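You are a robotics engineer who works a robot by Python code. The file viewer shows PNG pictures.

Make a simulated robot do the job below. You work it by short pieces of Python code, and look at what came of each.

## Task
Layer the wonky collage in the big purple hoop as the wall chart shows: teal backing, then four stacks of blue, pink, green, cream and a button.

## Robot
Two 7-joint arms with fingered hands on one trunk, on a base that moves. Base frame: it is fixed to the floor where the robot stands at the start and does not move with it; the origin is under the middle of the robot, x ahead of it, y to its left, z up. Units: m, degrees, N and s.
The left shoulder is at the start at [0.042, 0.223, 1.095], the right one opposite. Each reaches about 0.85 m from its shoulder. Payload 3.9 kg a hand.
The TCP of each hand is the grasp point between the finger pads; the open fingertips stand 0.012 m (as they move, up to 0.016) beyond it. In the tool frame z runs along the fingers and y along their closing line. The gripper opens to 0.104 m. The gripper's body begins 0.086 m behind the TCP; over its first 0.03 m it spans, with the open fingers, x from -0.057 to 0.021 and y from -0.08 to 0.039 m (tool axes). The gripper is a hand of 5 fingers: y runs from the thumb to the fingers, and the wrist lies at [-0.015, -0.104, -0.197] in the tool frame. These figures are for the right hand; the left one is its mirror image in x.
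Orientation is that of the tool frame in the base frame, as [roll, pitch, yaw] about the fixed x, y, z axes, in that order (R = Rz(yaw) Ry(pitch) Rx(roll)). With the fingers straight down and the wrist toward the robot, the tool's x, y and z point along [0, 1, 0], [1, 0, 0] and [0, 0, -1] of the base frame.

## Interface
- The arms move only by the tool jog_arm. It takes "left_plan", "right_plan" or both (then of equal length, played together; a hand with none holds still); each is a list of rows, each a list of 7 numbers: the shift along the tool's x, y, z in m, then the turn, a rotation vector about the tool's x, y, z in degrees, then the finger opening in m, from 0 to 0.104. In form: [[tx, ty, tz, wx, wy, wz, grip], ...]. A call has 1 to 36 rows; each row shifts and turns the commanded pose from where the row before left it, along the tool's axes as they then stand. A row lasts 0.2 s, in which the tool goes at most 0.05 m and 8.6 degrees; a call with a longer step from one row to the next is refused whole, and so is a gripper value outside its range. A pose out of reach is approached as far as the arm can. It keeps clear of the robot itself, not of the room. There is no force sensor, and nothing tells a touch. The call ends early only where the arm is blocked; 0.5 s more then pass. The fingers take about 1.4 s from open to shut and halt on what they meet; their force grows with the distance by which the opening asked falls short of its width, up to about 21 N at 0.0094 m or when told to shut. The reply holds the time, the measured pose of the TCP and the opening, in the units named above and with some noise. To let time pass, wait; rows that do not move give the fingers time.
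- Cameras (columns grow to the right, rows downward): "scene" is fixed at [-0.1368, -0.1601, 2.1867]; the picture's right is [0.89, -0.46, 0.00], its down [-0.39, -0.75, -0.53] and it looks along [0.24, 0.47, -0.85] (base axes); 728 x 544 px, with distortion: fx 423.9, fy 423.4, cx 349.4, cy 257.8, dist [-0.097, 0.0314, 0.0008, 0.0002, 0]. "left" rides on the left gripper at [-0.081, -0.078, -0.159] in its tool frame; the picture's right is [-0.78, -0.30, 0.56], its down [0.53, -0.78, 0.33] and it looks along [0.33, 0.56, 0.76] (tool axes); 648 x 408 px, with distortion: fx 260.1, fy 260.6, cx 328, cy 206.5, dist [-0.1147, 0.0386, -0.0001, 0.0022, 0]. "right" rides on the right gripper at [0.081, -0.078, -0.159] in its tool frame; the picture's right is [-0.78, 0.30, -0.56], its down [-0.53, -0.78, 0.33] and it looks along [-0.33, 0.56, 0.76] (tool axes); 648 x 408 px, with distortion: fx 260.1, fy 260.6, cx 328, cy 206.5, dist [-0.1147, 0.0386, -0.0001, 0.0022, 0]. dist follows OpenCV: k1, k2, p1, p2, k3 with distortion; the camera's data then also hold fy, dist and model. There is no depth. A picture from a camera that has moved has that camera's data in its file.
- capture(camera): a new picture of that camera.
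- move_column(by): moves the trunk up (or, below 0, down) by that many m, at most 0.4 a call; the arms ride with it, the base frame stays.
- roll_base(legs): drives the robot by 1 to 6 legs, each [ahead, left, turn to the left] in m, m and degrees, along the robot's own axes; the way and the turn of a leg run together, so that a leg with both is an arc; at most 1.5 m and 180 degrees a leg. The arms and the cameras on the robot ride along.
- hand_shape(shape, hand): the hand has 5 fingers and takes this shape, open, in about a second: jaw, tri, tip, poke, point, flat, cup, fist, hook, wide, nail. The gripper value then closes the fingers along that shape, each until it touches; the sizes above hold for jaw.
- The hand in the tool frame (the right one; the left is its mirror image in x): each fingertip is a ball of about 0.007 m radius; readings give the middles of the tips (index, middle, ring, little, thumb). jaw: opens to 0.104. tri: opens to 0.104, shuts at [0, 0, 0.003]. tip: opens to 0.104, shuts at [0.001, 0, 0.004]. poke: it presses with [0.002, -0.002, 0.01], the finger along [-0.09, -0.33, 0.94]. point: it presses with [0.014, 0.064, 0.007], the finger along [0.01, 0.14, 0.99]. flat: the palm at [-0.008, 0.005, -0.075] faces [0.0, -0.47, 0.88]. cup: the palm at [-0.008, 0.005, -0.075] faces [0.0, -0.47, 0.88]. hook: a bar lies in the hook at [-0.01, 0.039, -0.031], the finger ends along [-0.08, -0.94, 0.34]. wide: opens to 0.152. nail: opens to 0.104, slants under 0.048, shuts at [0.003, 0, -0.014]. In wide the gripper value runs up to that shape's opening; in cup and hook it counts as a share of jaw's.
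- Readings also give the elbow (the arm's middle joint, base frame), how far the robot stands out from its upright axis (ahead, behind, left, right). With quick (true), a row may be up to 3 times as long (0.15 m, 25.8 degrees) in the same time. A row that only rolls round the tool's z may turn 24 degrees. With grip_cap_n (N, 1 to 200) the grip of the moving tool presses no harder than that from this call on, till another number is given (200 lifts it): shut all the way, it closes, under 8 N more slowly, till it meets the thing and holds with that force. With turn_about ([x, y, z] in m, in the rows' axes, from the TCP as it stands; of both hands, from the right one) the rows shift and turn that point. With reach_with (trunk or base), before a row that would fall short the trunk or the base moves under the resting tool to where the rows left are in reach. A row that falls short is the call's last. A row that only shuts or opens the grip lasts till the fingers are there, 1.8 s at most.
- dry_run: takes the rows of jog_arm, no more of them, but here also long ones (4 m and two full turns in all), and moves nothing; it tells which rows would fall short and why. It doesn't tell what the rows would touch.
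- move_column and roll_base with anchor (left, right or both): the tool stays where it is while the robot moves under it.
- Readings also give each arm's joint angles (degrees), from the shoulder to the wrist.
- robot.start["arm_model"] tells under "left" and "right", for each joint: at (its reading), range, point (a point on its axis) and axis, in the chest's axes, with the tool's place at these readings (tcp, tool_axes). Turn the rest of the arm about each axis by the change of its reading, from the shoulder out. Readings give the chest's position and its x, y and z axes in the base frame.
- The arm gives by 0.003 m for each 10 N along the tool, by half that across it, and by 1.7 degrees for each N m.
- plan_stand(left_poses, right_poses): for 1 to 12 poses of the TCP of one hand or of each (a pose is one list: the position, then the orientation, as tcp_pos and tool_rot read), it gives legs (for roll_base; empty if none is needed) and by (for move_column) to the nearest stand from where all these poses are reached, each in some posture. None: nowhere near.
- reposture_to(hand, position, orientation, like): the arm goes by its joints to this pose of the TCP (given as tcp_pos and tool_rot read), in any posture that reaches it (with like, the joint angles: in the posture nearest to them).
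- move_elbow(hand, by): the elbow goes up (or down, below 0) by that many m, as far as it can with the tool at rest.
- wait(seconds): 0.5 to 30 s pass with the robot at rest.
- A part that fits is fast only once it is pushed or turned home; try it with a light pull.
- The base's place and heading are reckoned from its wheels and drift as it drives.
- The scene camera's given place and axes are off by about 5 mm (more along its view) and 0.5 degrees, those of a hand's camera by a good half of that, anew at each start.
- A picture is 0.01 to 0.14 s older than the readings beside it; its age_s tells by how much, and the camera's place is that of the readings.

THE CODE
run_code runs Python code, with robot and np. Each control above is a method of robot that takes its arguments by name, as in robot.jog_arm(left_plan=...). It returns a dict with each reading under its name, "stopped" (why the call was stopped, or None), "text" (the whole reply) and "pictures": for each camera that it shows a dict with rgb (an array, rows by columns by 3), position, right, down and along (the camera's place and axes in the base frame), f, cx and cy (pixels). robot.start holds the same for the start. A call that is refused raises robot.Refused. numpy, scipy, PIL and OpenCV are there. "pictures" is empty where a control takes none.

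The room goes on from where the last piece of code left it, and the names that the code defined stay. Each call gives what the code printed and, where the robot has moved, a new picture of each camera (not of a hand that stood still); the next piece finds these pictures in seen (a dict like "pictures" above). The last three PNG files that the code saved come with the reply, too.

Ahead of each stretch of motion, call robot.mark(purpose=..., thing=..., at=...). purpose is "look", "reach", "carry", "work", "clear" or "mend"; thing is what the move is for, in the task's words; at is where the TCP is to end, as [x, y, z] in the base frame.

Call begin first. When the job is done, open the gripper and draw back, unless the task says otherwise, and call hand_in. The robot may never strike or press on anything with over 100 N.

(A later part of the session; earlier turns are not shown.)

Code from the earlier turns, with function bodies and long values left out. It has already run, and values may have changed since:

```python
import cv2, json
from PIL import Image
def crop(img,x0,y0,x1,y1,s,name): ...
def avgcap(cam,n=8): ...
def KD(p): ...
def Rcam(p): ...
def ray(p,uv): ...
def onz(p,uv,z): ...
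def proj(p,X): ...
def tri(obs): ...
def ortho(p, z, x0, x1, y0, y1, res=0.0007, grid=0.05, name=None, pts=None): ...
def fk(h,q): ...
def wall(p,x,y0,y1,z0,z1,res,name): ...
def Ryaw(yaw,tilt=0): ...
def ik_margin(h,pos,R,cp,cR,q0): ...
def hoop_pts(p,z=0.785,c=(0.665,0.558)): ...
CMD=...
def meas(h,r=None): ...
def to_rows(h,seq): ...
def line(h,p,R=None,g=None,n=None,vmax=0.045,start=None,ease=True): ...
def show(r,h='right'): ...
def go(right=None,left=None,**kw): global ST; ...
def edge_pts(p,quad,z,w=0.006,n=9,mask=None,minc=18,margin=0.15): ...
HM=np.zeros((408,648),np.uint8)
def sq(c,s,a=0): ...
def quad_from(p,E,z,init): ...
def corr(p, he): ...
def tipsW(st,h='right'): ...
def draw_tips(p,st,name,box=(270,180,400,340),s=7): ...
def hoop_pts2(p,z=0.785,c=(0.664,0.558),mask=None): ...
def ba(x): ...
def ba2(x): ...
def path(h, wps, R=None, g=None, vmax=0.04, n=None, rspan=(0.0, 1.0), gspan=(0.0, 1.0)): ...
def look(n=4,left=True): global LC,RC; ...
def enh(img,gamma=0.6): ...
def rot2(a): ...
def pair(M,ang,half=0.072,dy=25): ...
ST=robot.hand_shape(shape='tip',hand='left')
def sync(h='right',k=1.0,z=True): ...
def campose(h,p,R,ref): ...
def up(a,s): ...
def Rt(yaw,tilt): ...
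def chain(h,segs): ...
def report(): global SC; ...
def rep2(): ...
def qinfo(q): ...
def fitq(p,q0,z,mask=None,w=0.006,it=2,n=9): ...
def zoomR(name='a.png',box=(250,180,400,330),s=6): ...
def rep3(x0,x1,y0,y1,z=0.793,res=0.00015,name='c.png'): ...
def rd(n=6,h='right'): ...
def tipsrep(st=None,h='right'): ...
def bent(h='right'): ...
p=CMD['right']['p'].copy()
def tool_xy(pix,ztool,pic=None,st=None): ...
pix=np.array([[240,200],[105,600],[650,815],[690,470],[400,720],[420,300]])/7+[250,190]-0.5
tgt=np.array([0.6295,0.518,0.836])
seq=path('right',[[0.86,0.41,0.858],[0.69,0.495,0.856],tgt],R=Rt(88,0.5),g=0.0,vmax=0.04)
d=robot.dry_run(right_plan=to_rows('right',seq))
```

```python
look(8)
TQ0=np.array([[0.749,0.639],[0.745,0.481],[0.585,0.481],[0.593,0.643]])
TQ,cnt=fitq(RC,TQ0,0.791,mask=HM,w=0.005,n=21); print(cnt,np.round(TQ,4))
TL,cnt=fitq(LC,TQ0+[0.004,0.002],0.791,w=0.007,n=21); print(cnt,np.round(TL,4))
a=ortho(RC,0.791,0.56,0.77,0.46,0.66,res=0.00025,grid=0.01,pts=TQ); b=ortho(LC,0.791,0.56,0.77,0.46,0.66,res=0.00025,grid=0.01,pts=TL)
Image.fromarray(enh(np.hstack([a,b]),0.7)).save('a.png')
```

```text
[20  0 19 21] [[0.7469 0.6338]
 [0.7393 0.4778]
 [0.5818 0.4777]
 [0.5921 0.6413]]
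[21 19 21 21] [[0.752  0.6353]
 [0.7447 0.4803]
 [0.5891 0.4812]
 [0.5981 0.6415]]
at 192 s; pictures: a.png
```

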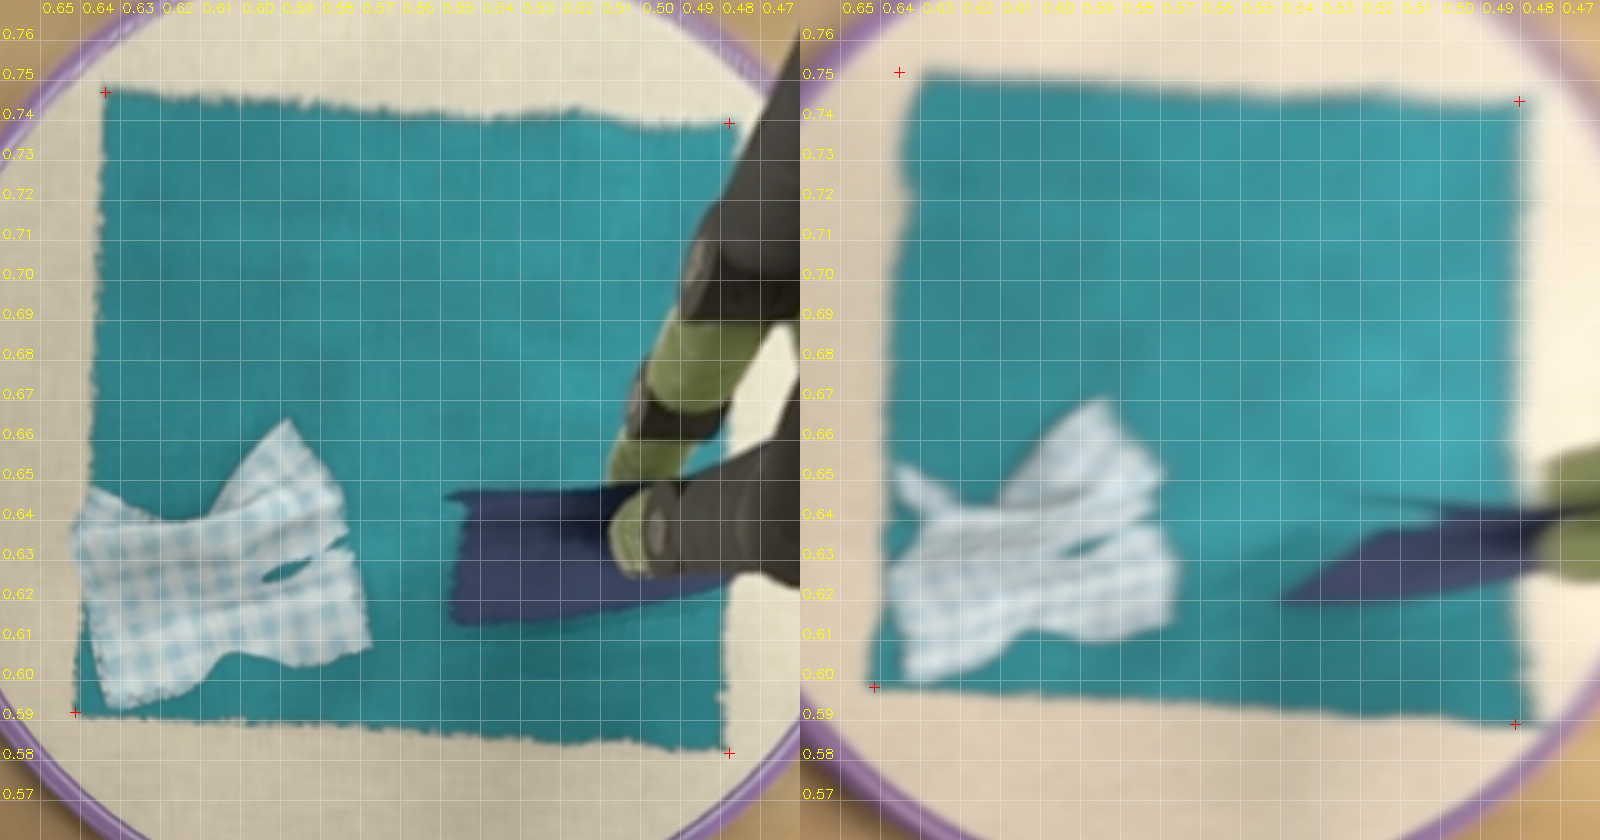

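```python
LOFF=np.array([-0.0062,-0.002,0])
def Lc():
    q=dict(LC); q['position']=np.array(LC['position'])+LOFF; return q
def tri_ortho(aR,aL,z=0.791):
    uR=proj(RC,np.array([[*aR,z]]))[0]; uL=proj(LC,np.array([[*aL,z]]))[0]
    X,e=tri([(RC,uR),(Lc(),uL)]); return np.round(X,4),e
print('NL',tri_ortho((0.6145,0.5475),(0.6195,0.540)))
print('FL',tri_ortho((0.646,0.550),(0.647,0.528)))
print('fold',tri_ortho((0.636,0.5435),(0.636,0.517)))
crop(enh(RC['rgb'],0.5),255,222,345,300,12,'a.png')
```

```text
NL (array([0.6119, 0.5501, 0.8008]), [array([ 0.3, -0.3]), array([0.2, 0.2])])
FL (array([0.6353, 0.5562, 0.8149]), [array([ 0.1, -0.1]), array([0.1, 0.1])])
fold (array([0.6247, 0.5517, 0.8191]), [array([ 0. , -0.1]), array([0., 0.])])
at 192 s; pictures: a.png
```

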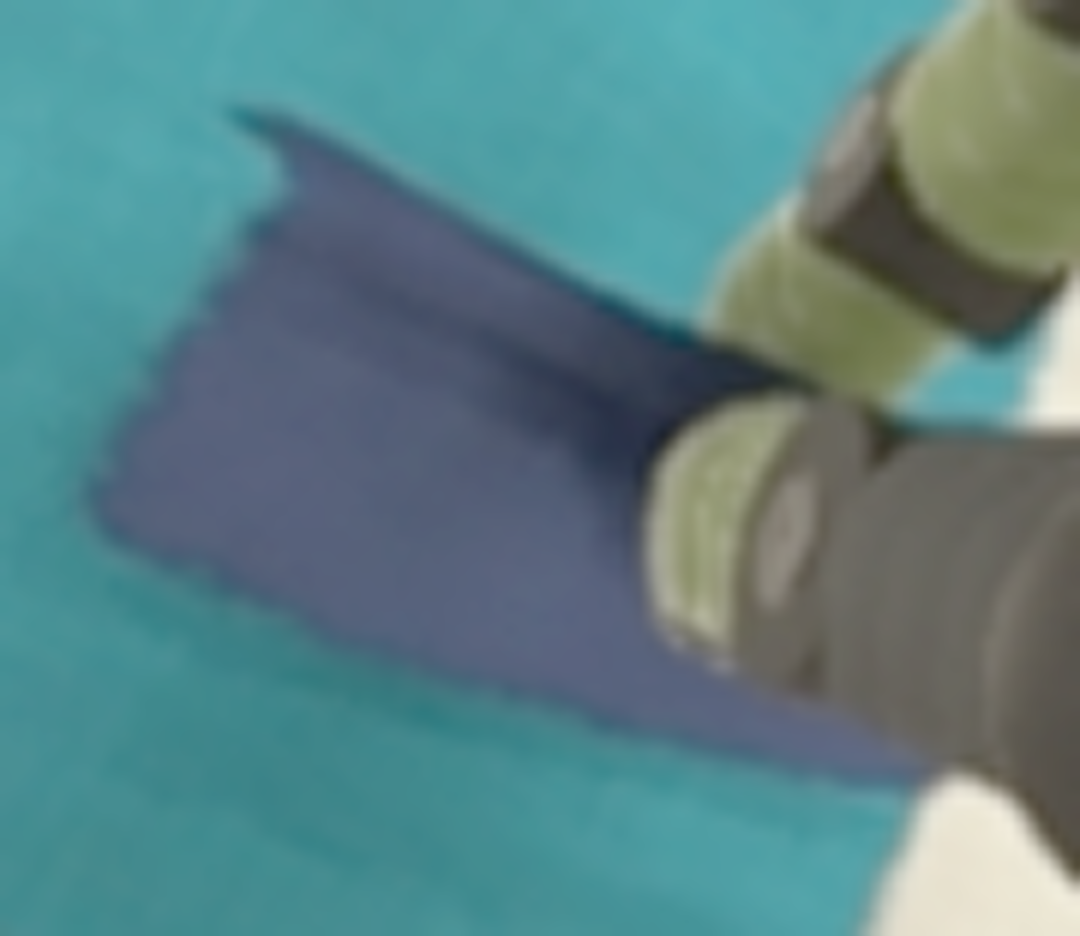

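```python
sync('right')
xf,yf=0.6255,0.5122; R=Rt(83,0.5)
robot.mark(purpose='carry',thing='navy blue square',at=[xf,yf,0.803])
seq=chain('right',[lambda: line('right',[xf-0.002,yf,0.827],R,0.0,n=3,ease=False),
                   lambda: line('right',[xf+0.005,yf,0.818],R,0.0,n=3,ease=False),
                   lambda: line('right',[xf+0.005,yf,0.8125],R,0.0,n=2,ease=False)])
r=go(seq); tipsrep()
def view(gam=0.6,lb=(460,140,600,260)):
    look(4); a=up(enh(RC['rgb'],gam)[190:340,235:385],6); b=cv2.resize(enh(LC['rgb'],gam)[lb[1]:lb[3],lb[0]:lb[2]],None,fx=900/(lb[3]-lb[1]),fy=900/(lb[3]-lb[1]),interpolation=cv2.INTER_CUBIC)
    Image.fromarray(np.hstack([a,b[:900]])).save('a.png')
view()
```

```text
t 194.5 stop None pos [0.6287 0.5138 0.8116] rot [-179.5, 0.2, 83.0] err mm [-1.8  1.6 -0.9] gap 0.0 q [139.1, 22.8, -91.4, 128.2, -99.2, 95.6, -69.0]
   idx [0.0015 0.0083 0.0053] thumb [ 0.0002 -0.0065  0.0038]
   tips W [[0.6371, 0.5143, 0.8062], [0.6222, 0.5148, 0.8079]] span 0.0149
at 195 s; pictures: scene, right, a.png
```

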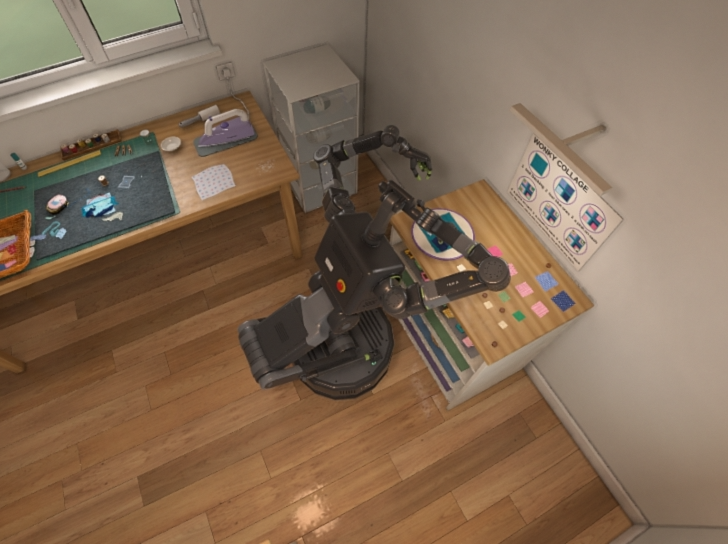

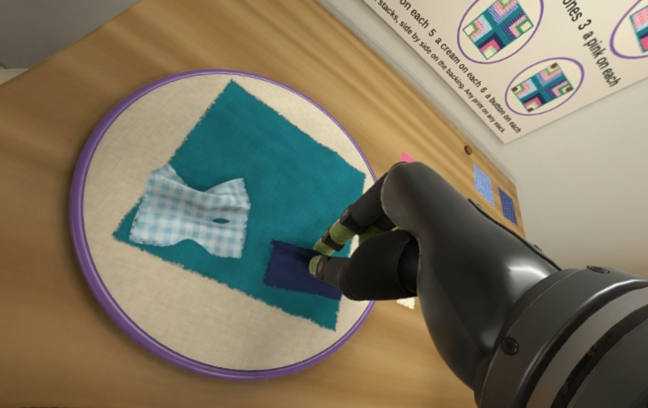

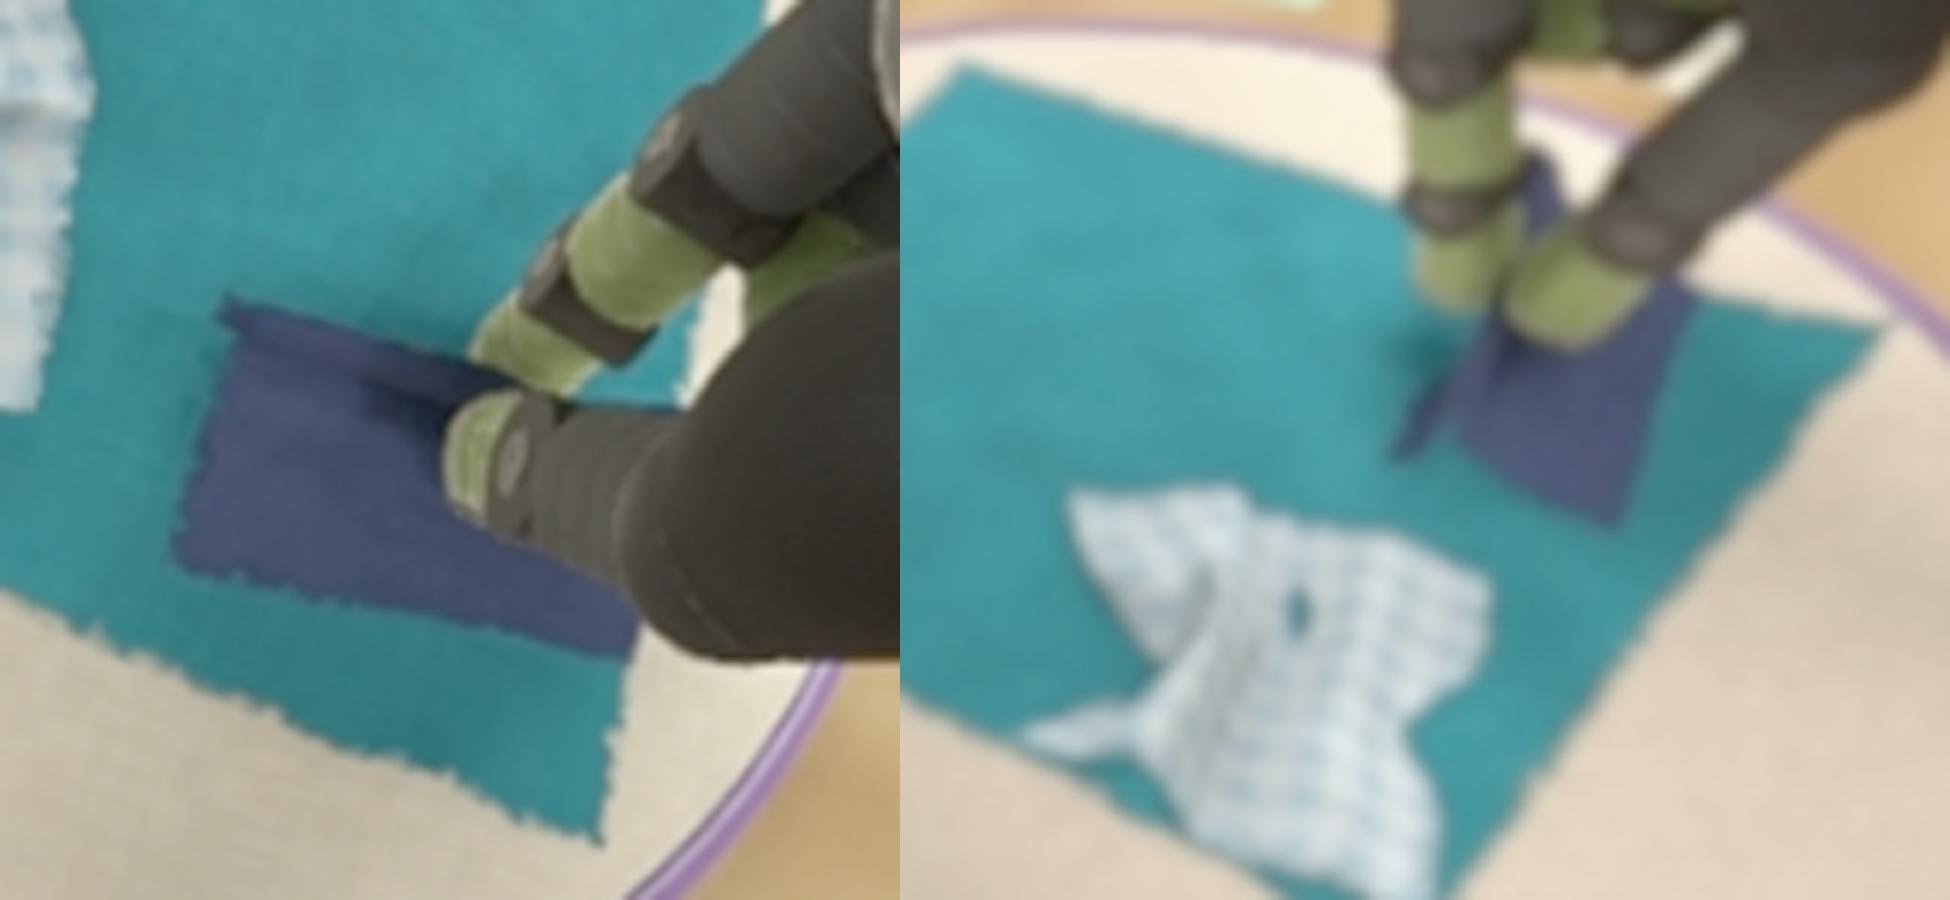

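```python
def both(x0,x1,y0,y1,z=0.791,res=0.00018,name='a.png',gam=0.6,pts=None):
    P=tipsW(ST)[[0,4]][:,:2]
    if pts is not None: P=np.r_[P,np.array(pts)]
    a=ortho(RC,z,x0,x1,y0,y1,res=res,grid=0.01,pts=P); b=ortho(Lc(),z,x0,x1,y0,y1,res=res,grid=0.01,pts=P)
    Image.fromarray(enh(np.hstack([a,b]),gam)).save(name)
look(8); both(0.57,0.69,0.46,0.66,res=0.00021)
```

```text
at 195 s; pictures: a.png
```

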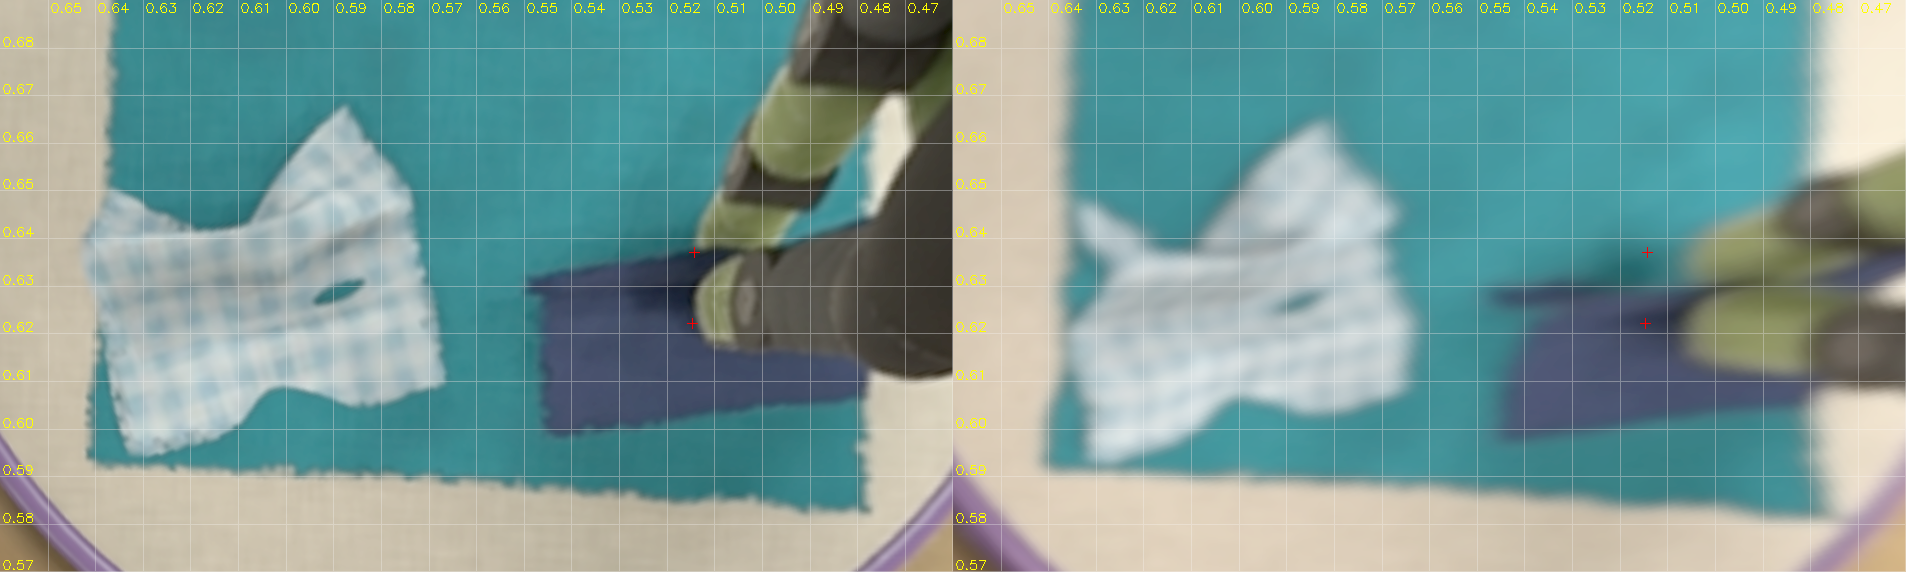

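```python
sync('right')
R=Rt(76,0.5)
seq=chain('right',[lambda: line('right',[0.6225,0.5135,0.809],Rt(78,0.5),0.0,n=2,ease=False),
                   lambda: line('right',[0.6195,0.5135,0.8045],R,0.0,n=2,ease=False)])
r=go(seq); tipsrep()
view(); both(0.57,0.69,0.46,0.60,res=0.00015,name='b.png')
```

```text
t 196.1 stop None pos [0.6204 0.5127 0.8053] rot [-179.6, -0.3, 76.1] err mm [ 0.9 -0.8  0.8] gap 0.0 q [139.3, 20.3, -91.9, 128.6, -97.3, 99.0, -60.0]
   idx [0.0015 0.0083 0.0053] thumb [ 0.0002 -0.0065  0.0038]
   tips W [[0.6288, 0.5122, 0.8], [0.6141, 0.5145, 0.8015]] span 0.0149
at 197 s; pictures: scene, right, a.png, b.png
```

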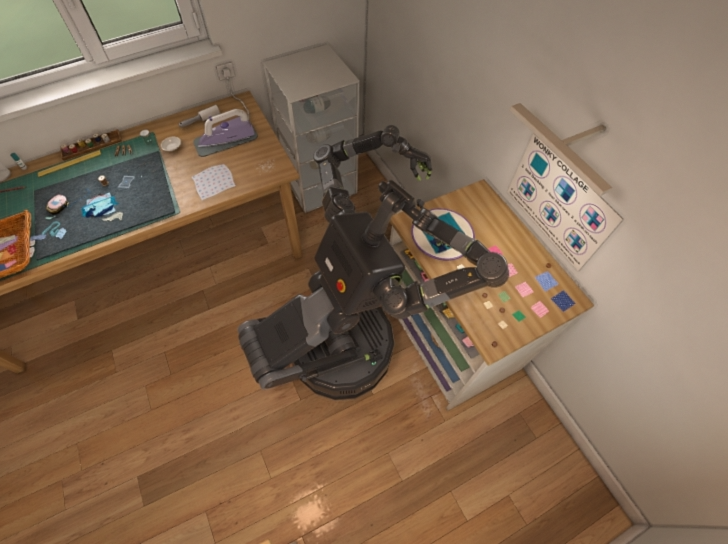

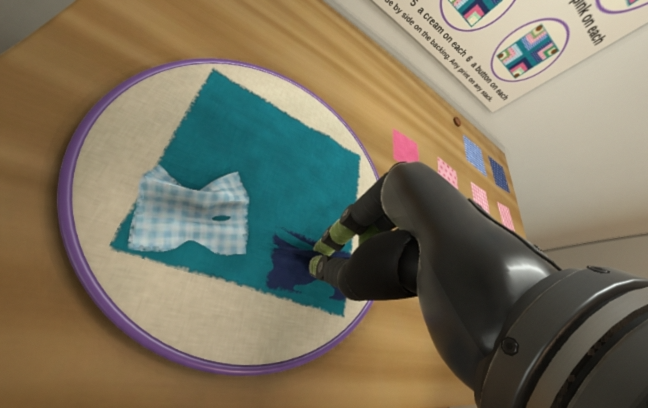

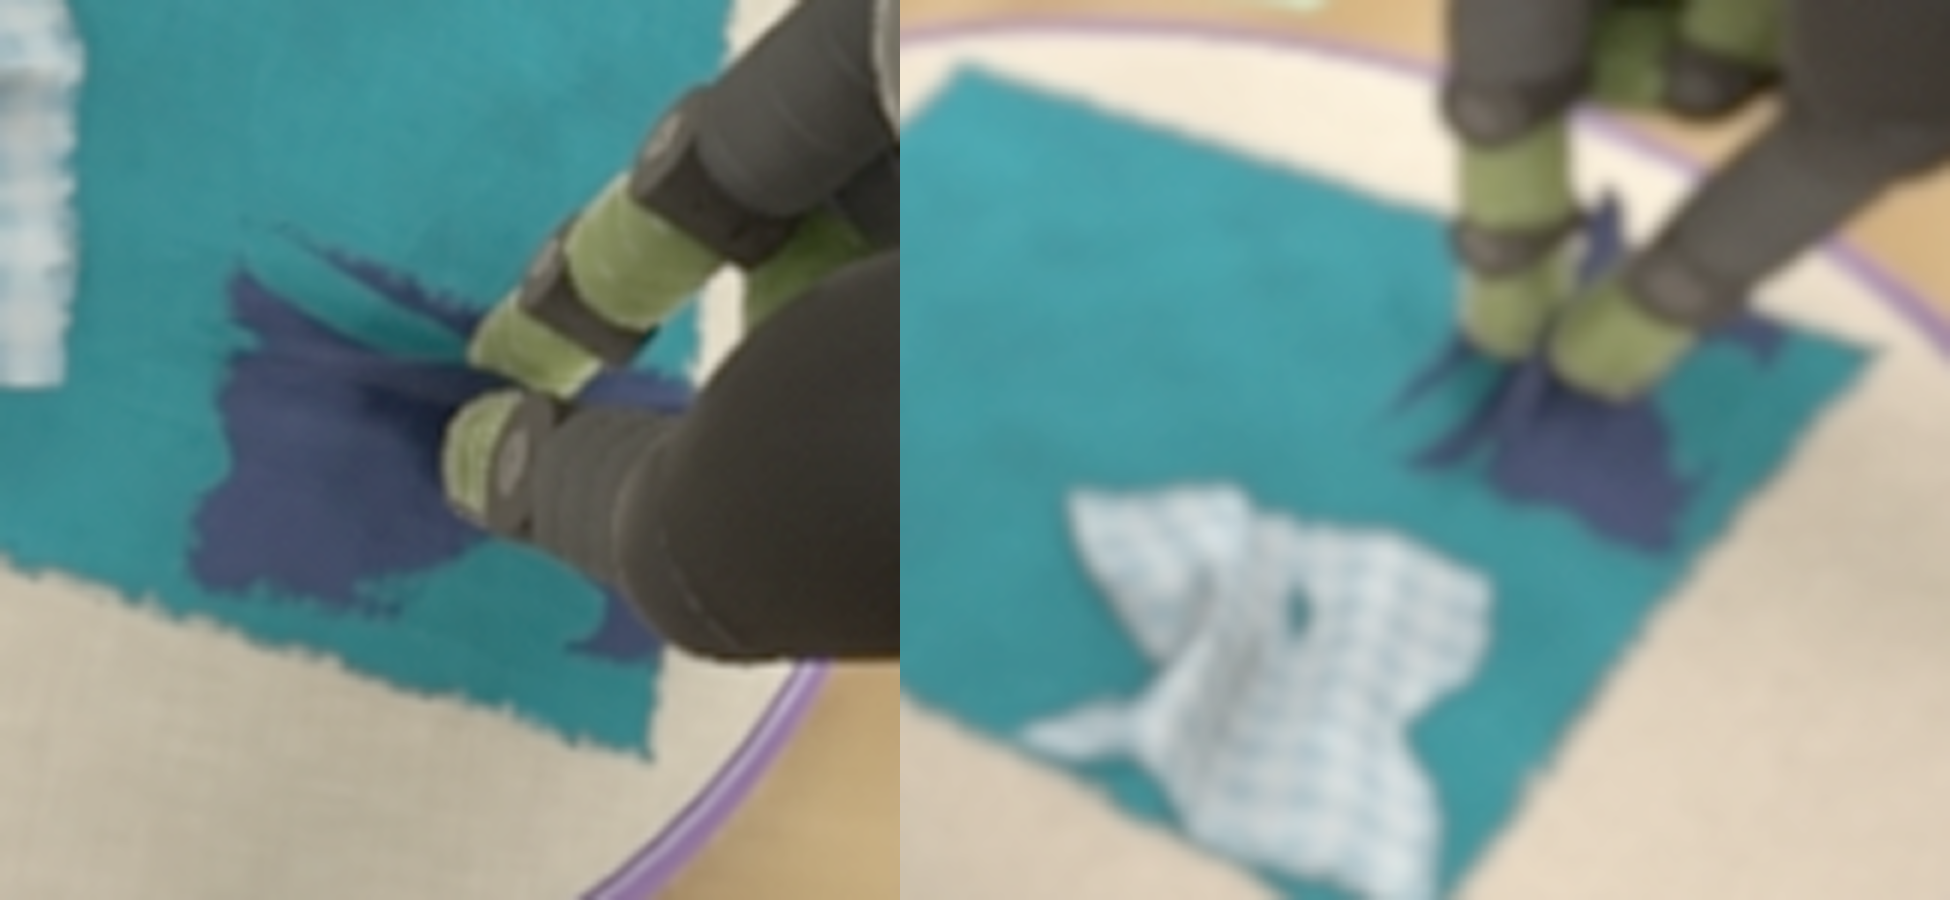

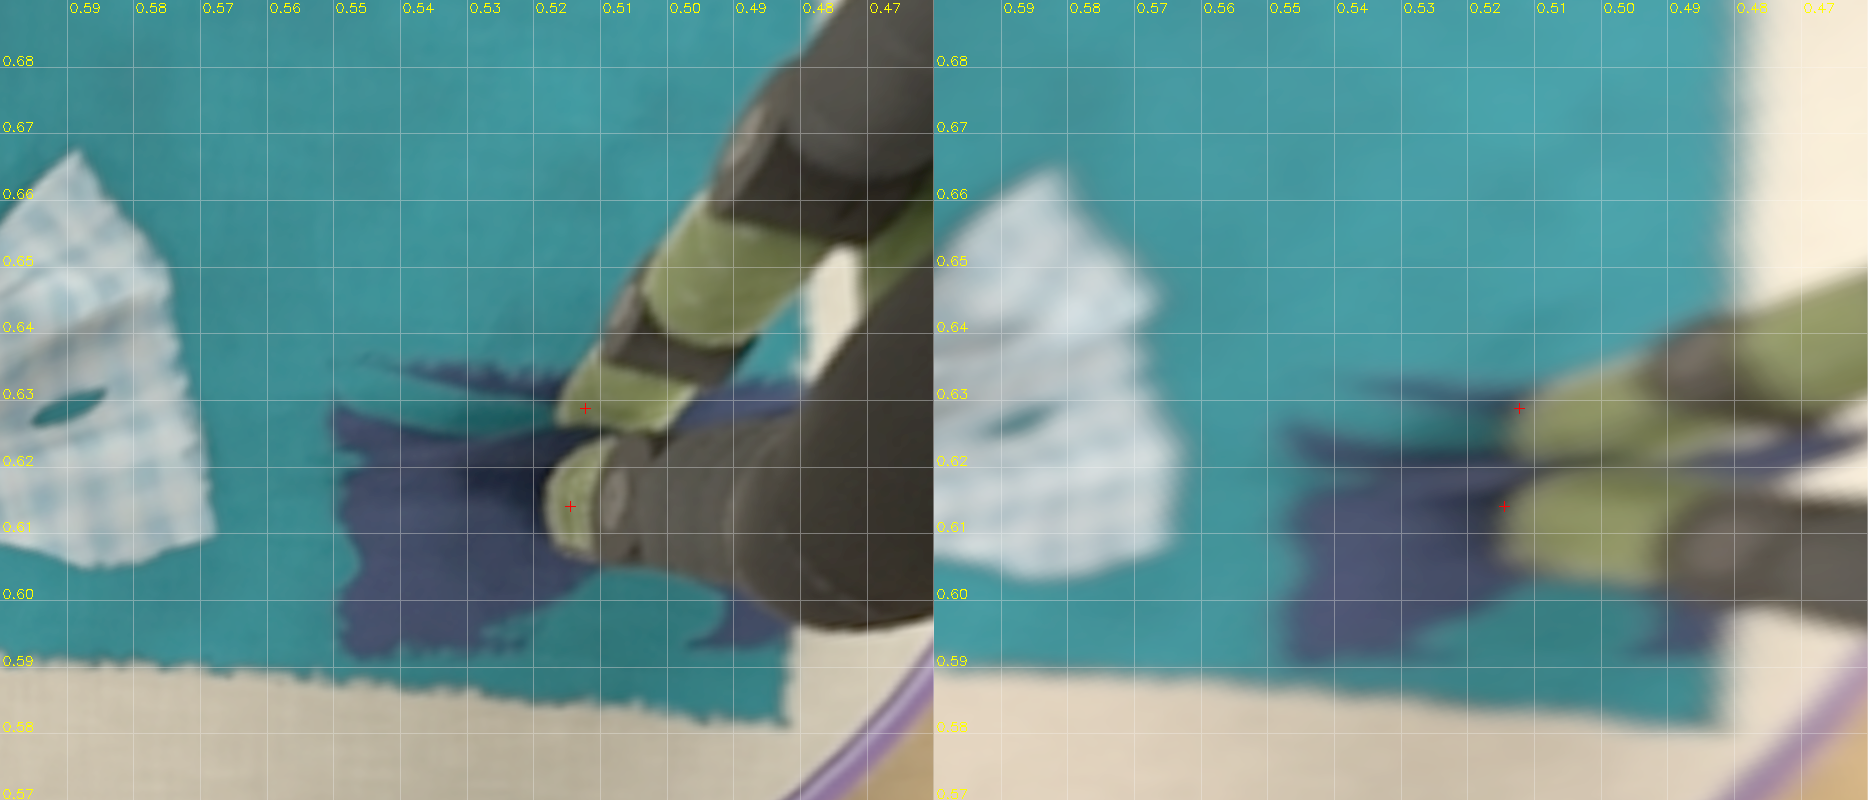

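```python
look(12)
crop(enh(RC['rgb'],0.5),245,205,365,325,9,'a.png'); crop(enh(LC['rgb'],0.5),510,150,600,230,13,'b.png')
both(0.57,0.77,0.46,0.66,res=0.00022,name='c.png',gam=0.6)
```

```text
at 201 s; pictures: a.png, b.png, c.png
```

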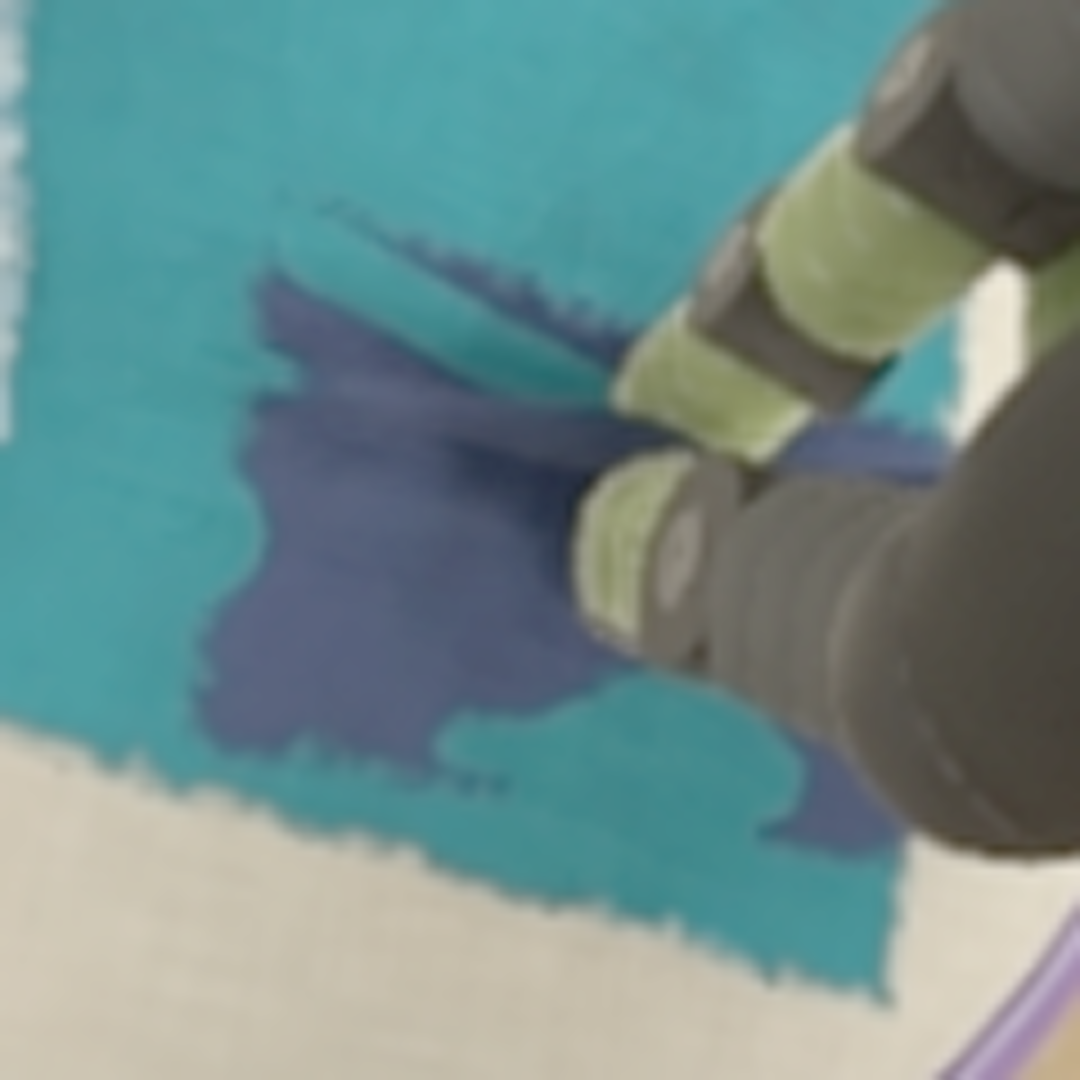

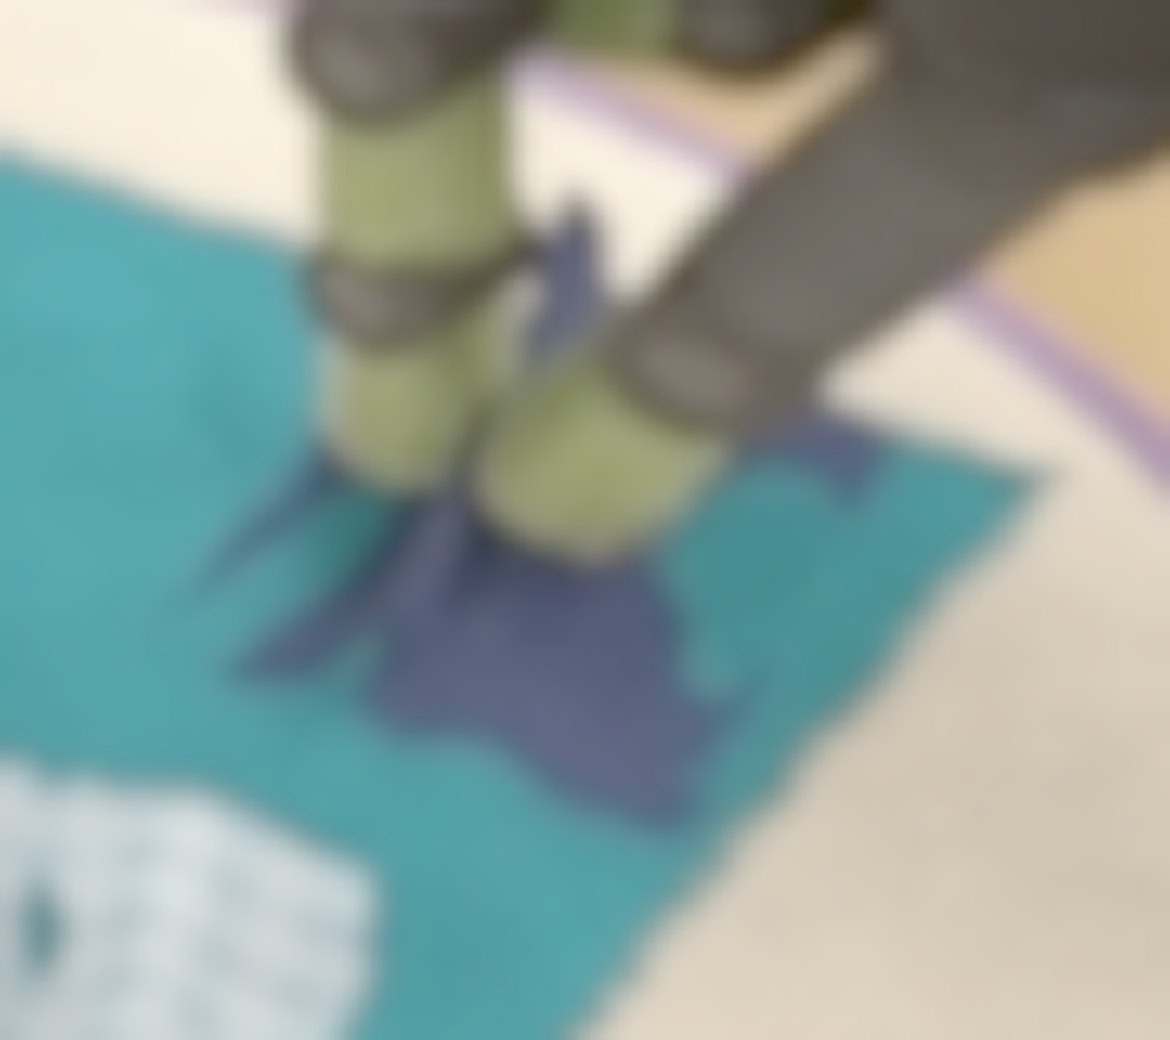

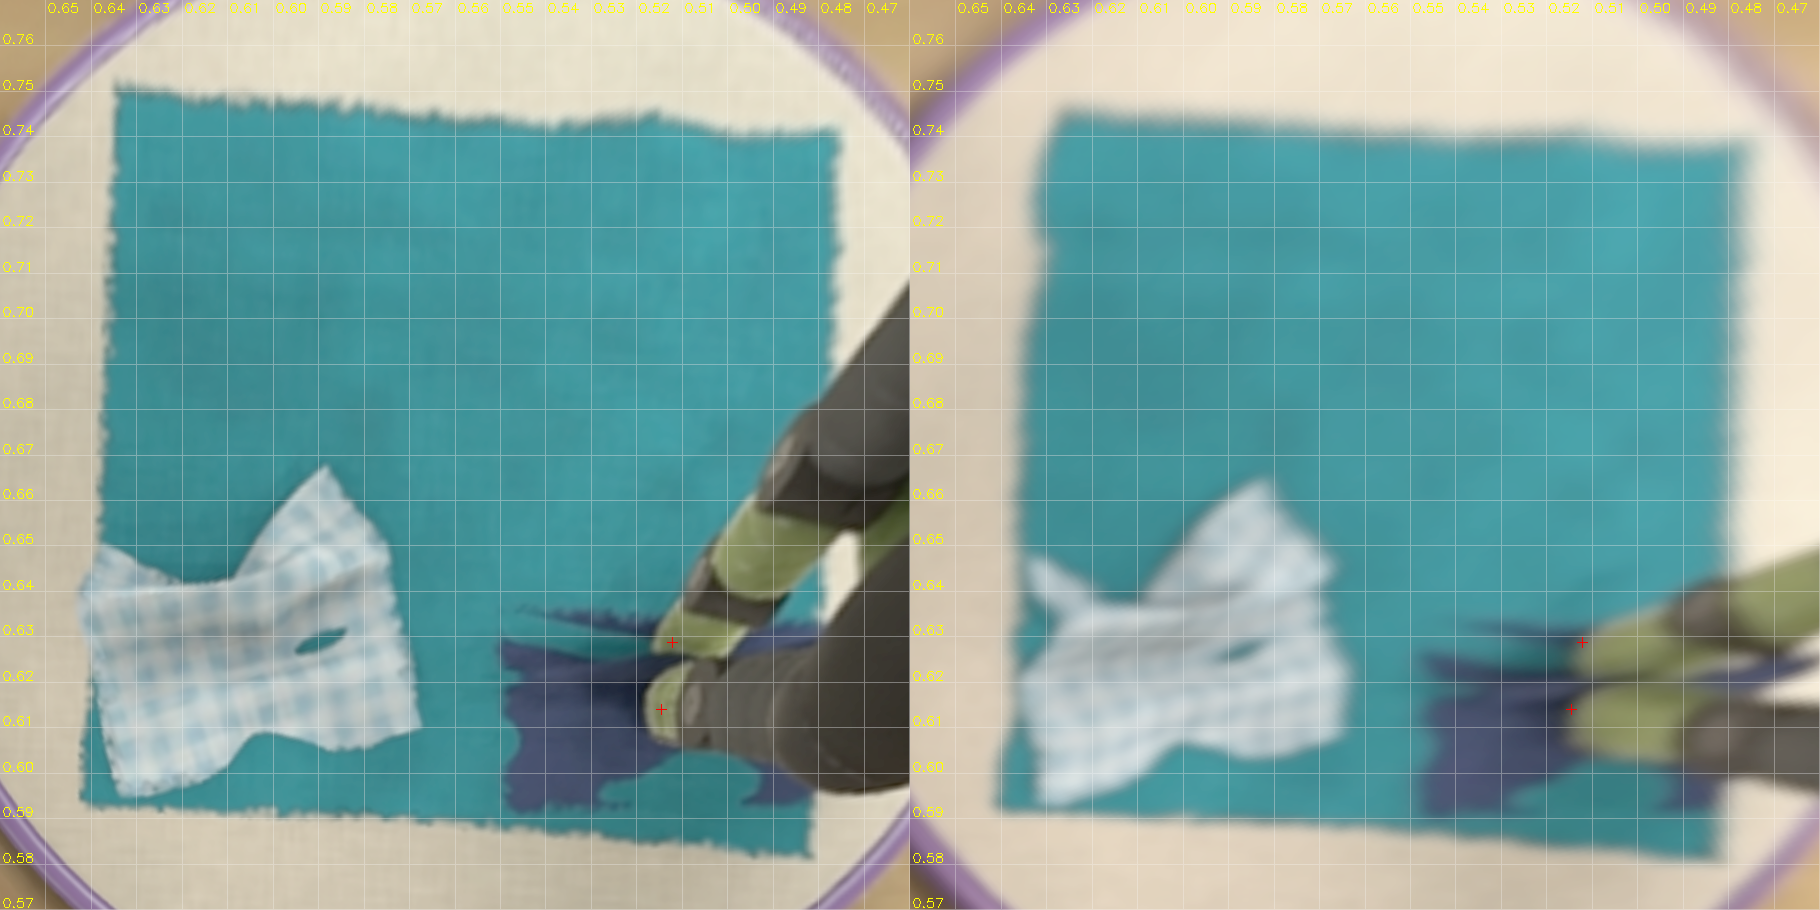

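```python
robot.mark(purpose='mend',thing='navy blue square',at=[0.6205,0.5135,0.809])
p=CMD['right']['p'].copy(); R=CMD['right']['R']
r=go(line('right',p+[0,0,0.0045],R,0.0,n=2)); tipsrep()
look(6)
crop(enh(RC['rgb'],0.5),245,205,365,325,9,'a.png'); crop(enh(LC['rgb'],0.5),510,150,600,230,13,'b.png')
```

```text
t 201.4 stop None pos [0.6193 0.5127 0.8085] rot [-179.6, -0.2, 76.1] err mm [-0.2 -0.8 -0.5] gap 0.0 q [139.5, 20.3, -91.6, 128.3, -96.9, 99.1, -60.4]
   idx [0.0015 0.0083 0.0053] thumb [ 0.0002 -0.0065  0.0038]
   tips W [[0.6277, 0.5122, 0.8031], [0.613, 0.5145, 0.8047]] span 0.0149
at 202 s; pictures: scene, right, a.png, b.png
```

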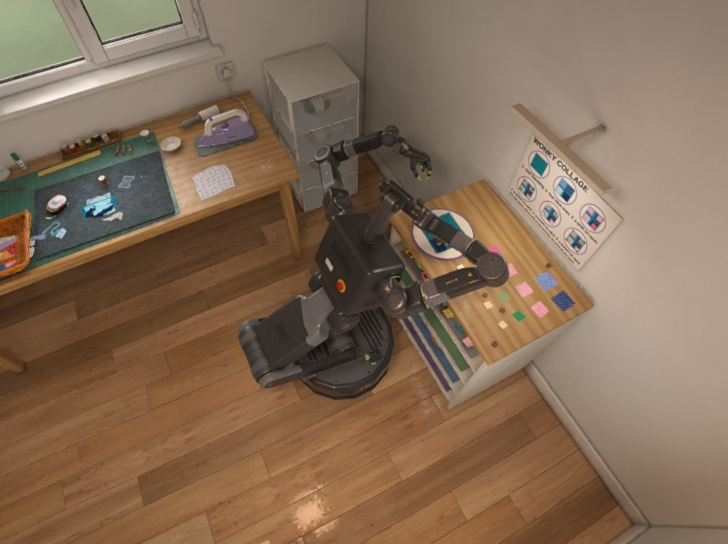

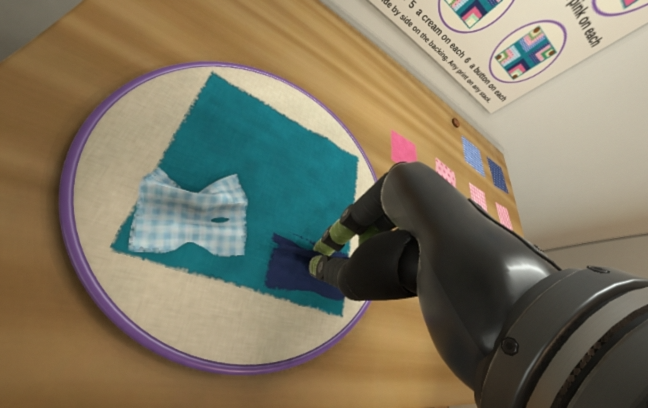

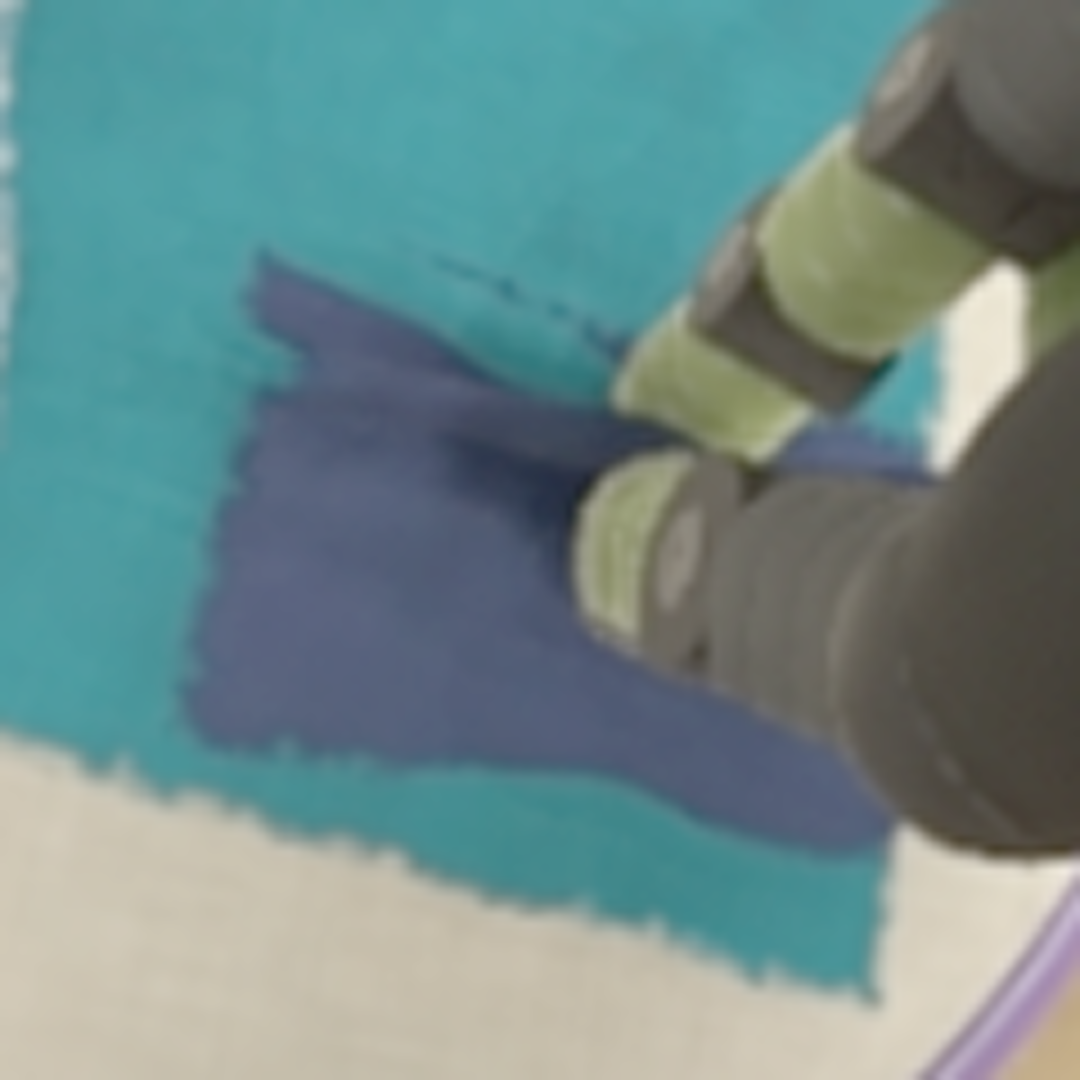

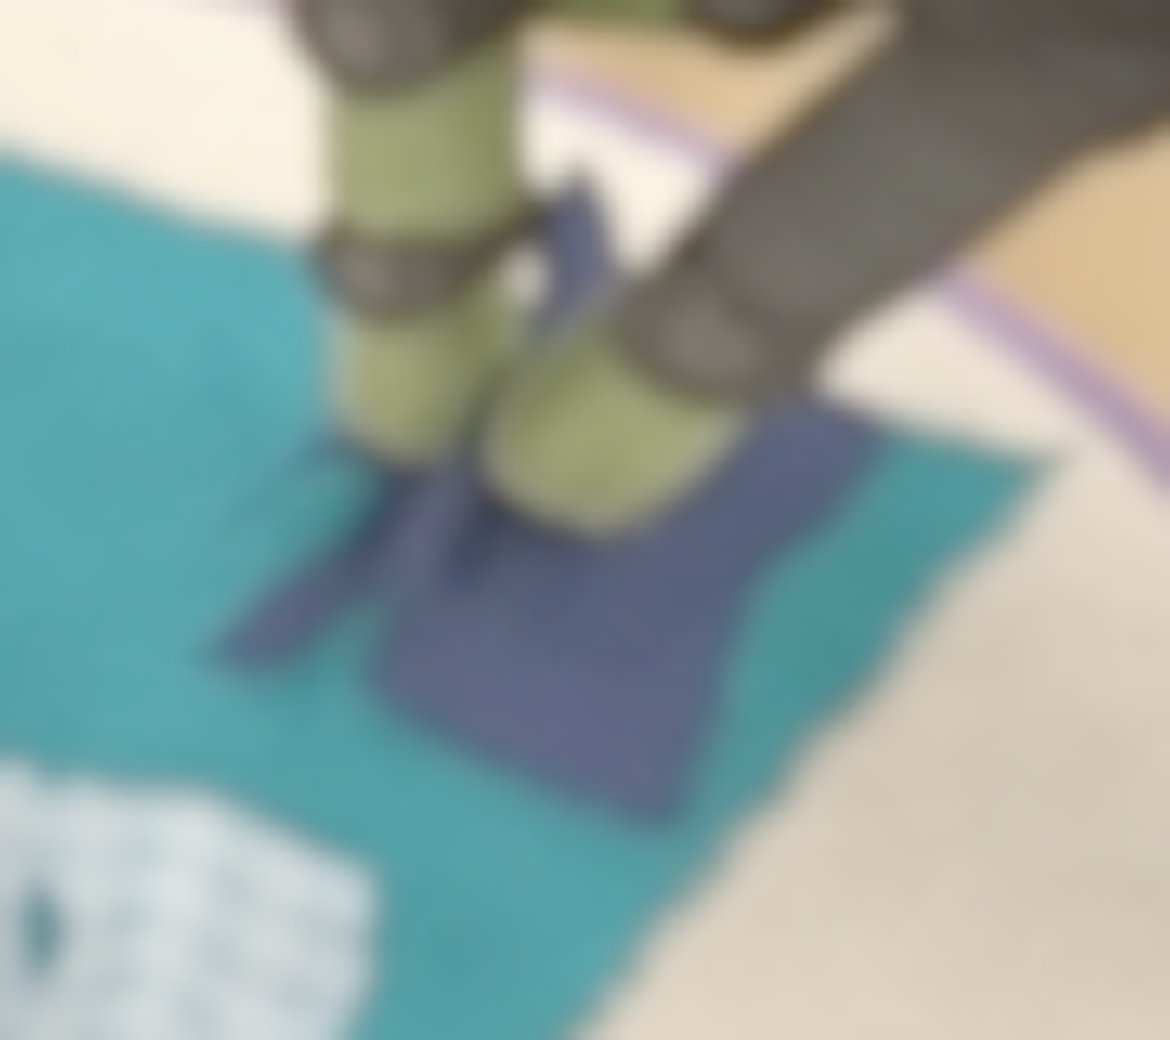

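```python
p=CMD['right']['p'].copy(); R=CMD['right']['R']
r=go(line('right',p+[0.001,0,0.011],R,0.0,n=2)); tipsrep()
look(6)
crop(enh(RC['rgb'],0.5),245,205,365,325,9,'a.png'); crop(enh(LC['rgb'],0.5),510,150,600,230,13,'b.png')
```

```text
t 202.9 stop None pos [0.6204 0.5125 0.8204] rot [-179.6, -0.2, 76.1] err mm [-0.1 -1.   0.4] gap 0.0 q [142.7, 20.6, -91.1, 127.3, -94.1, 98.5, -61.8]
   idx [0.0015 0.0083 0.0053] thumb [ 0.0002 -0.0065  0.0038]
   tips W [[0.6288, 0.512, 0.815], [0.6141, 0.5143, 0.8166]] span 0.0149
at 203 s; pictures: scene, right, a.png, b.png
```

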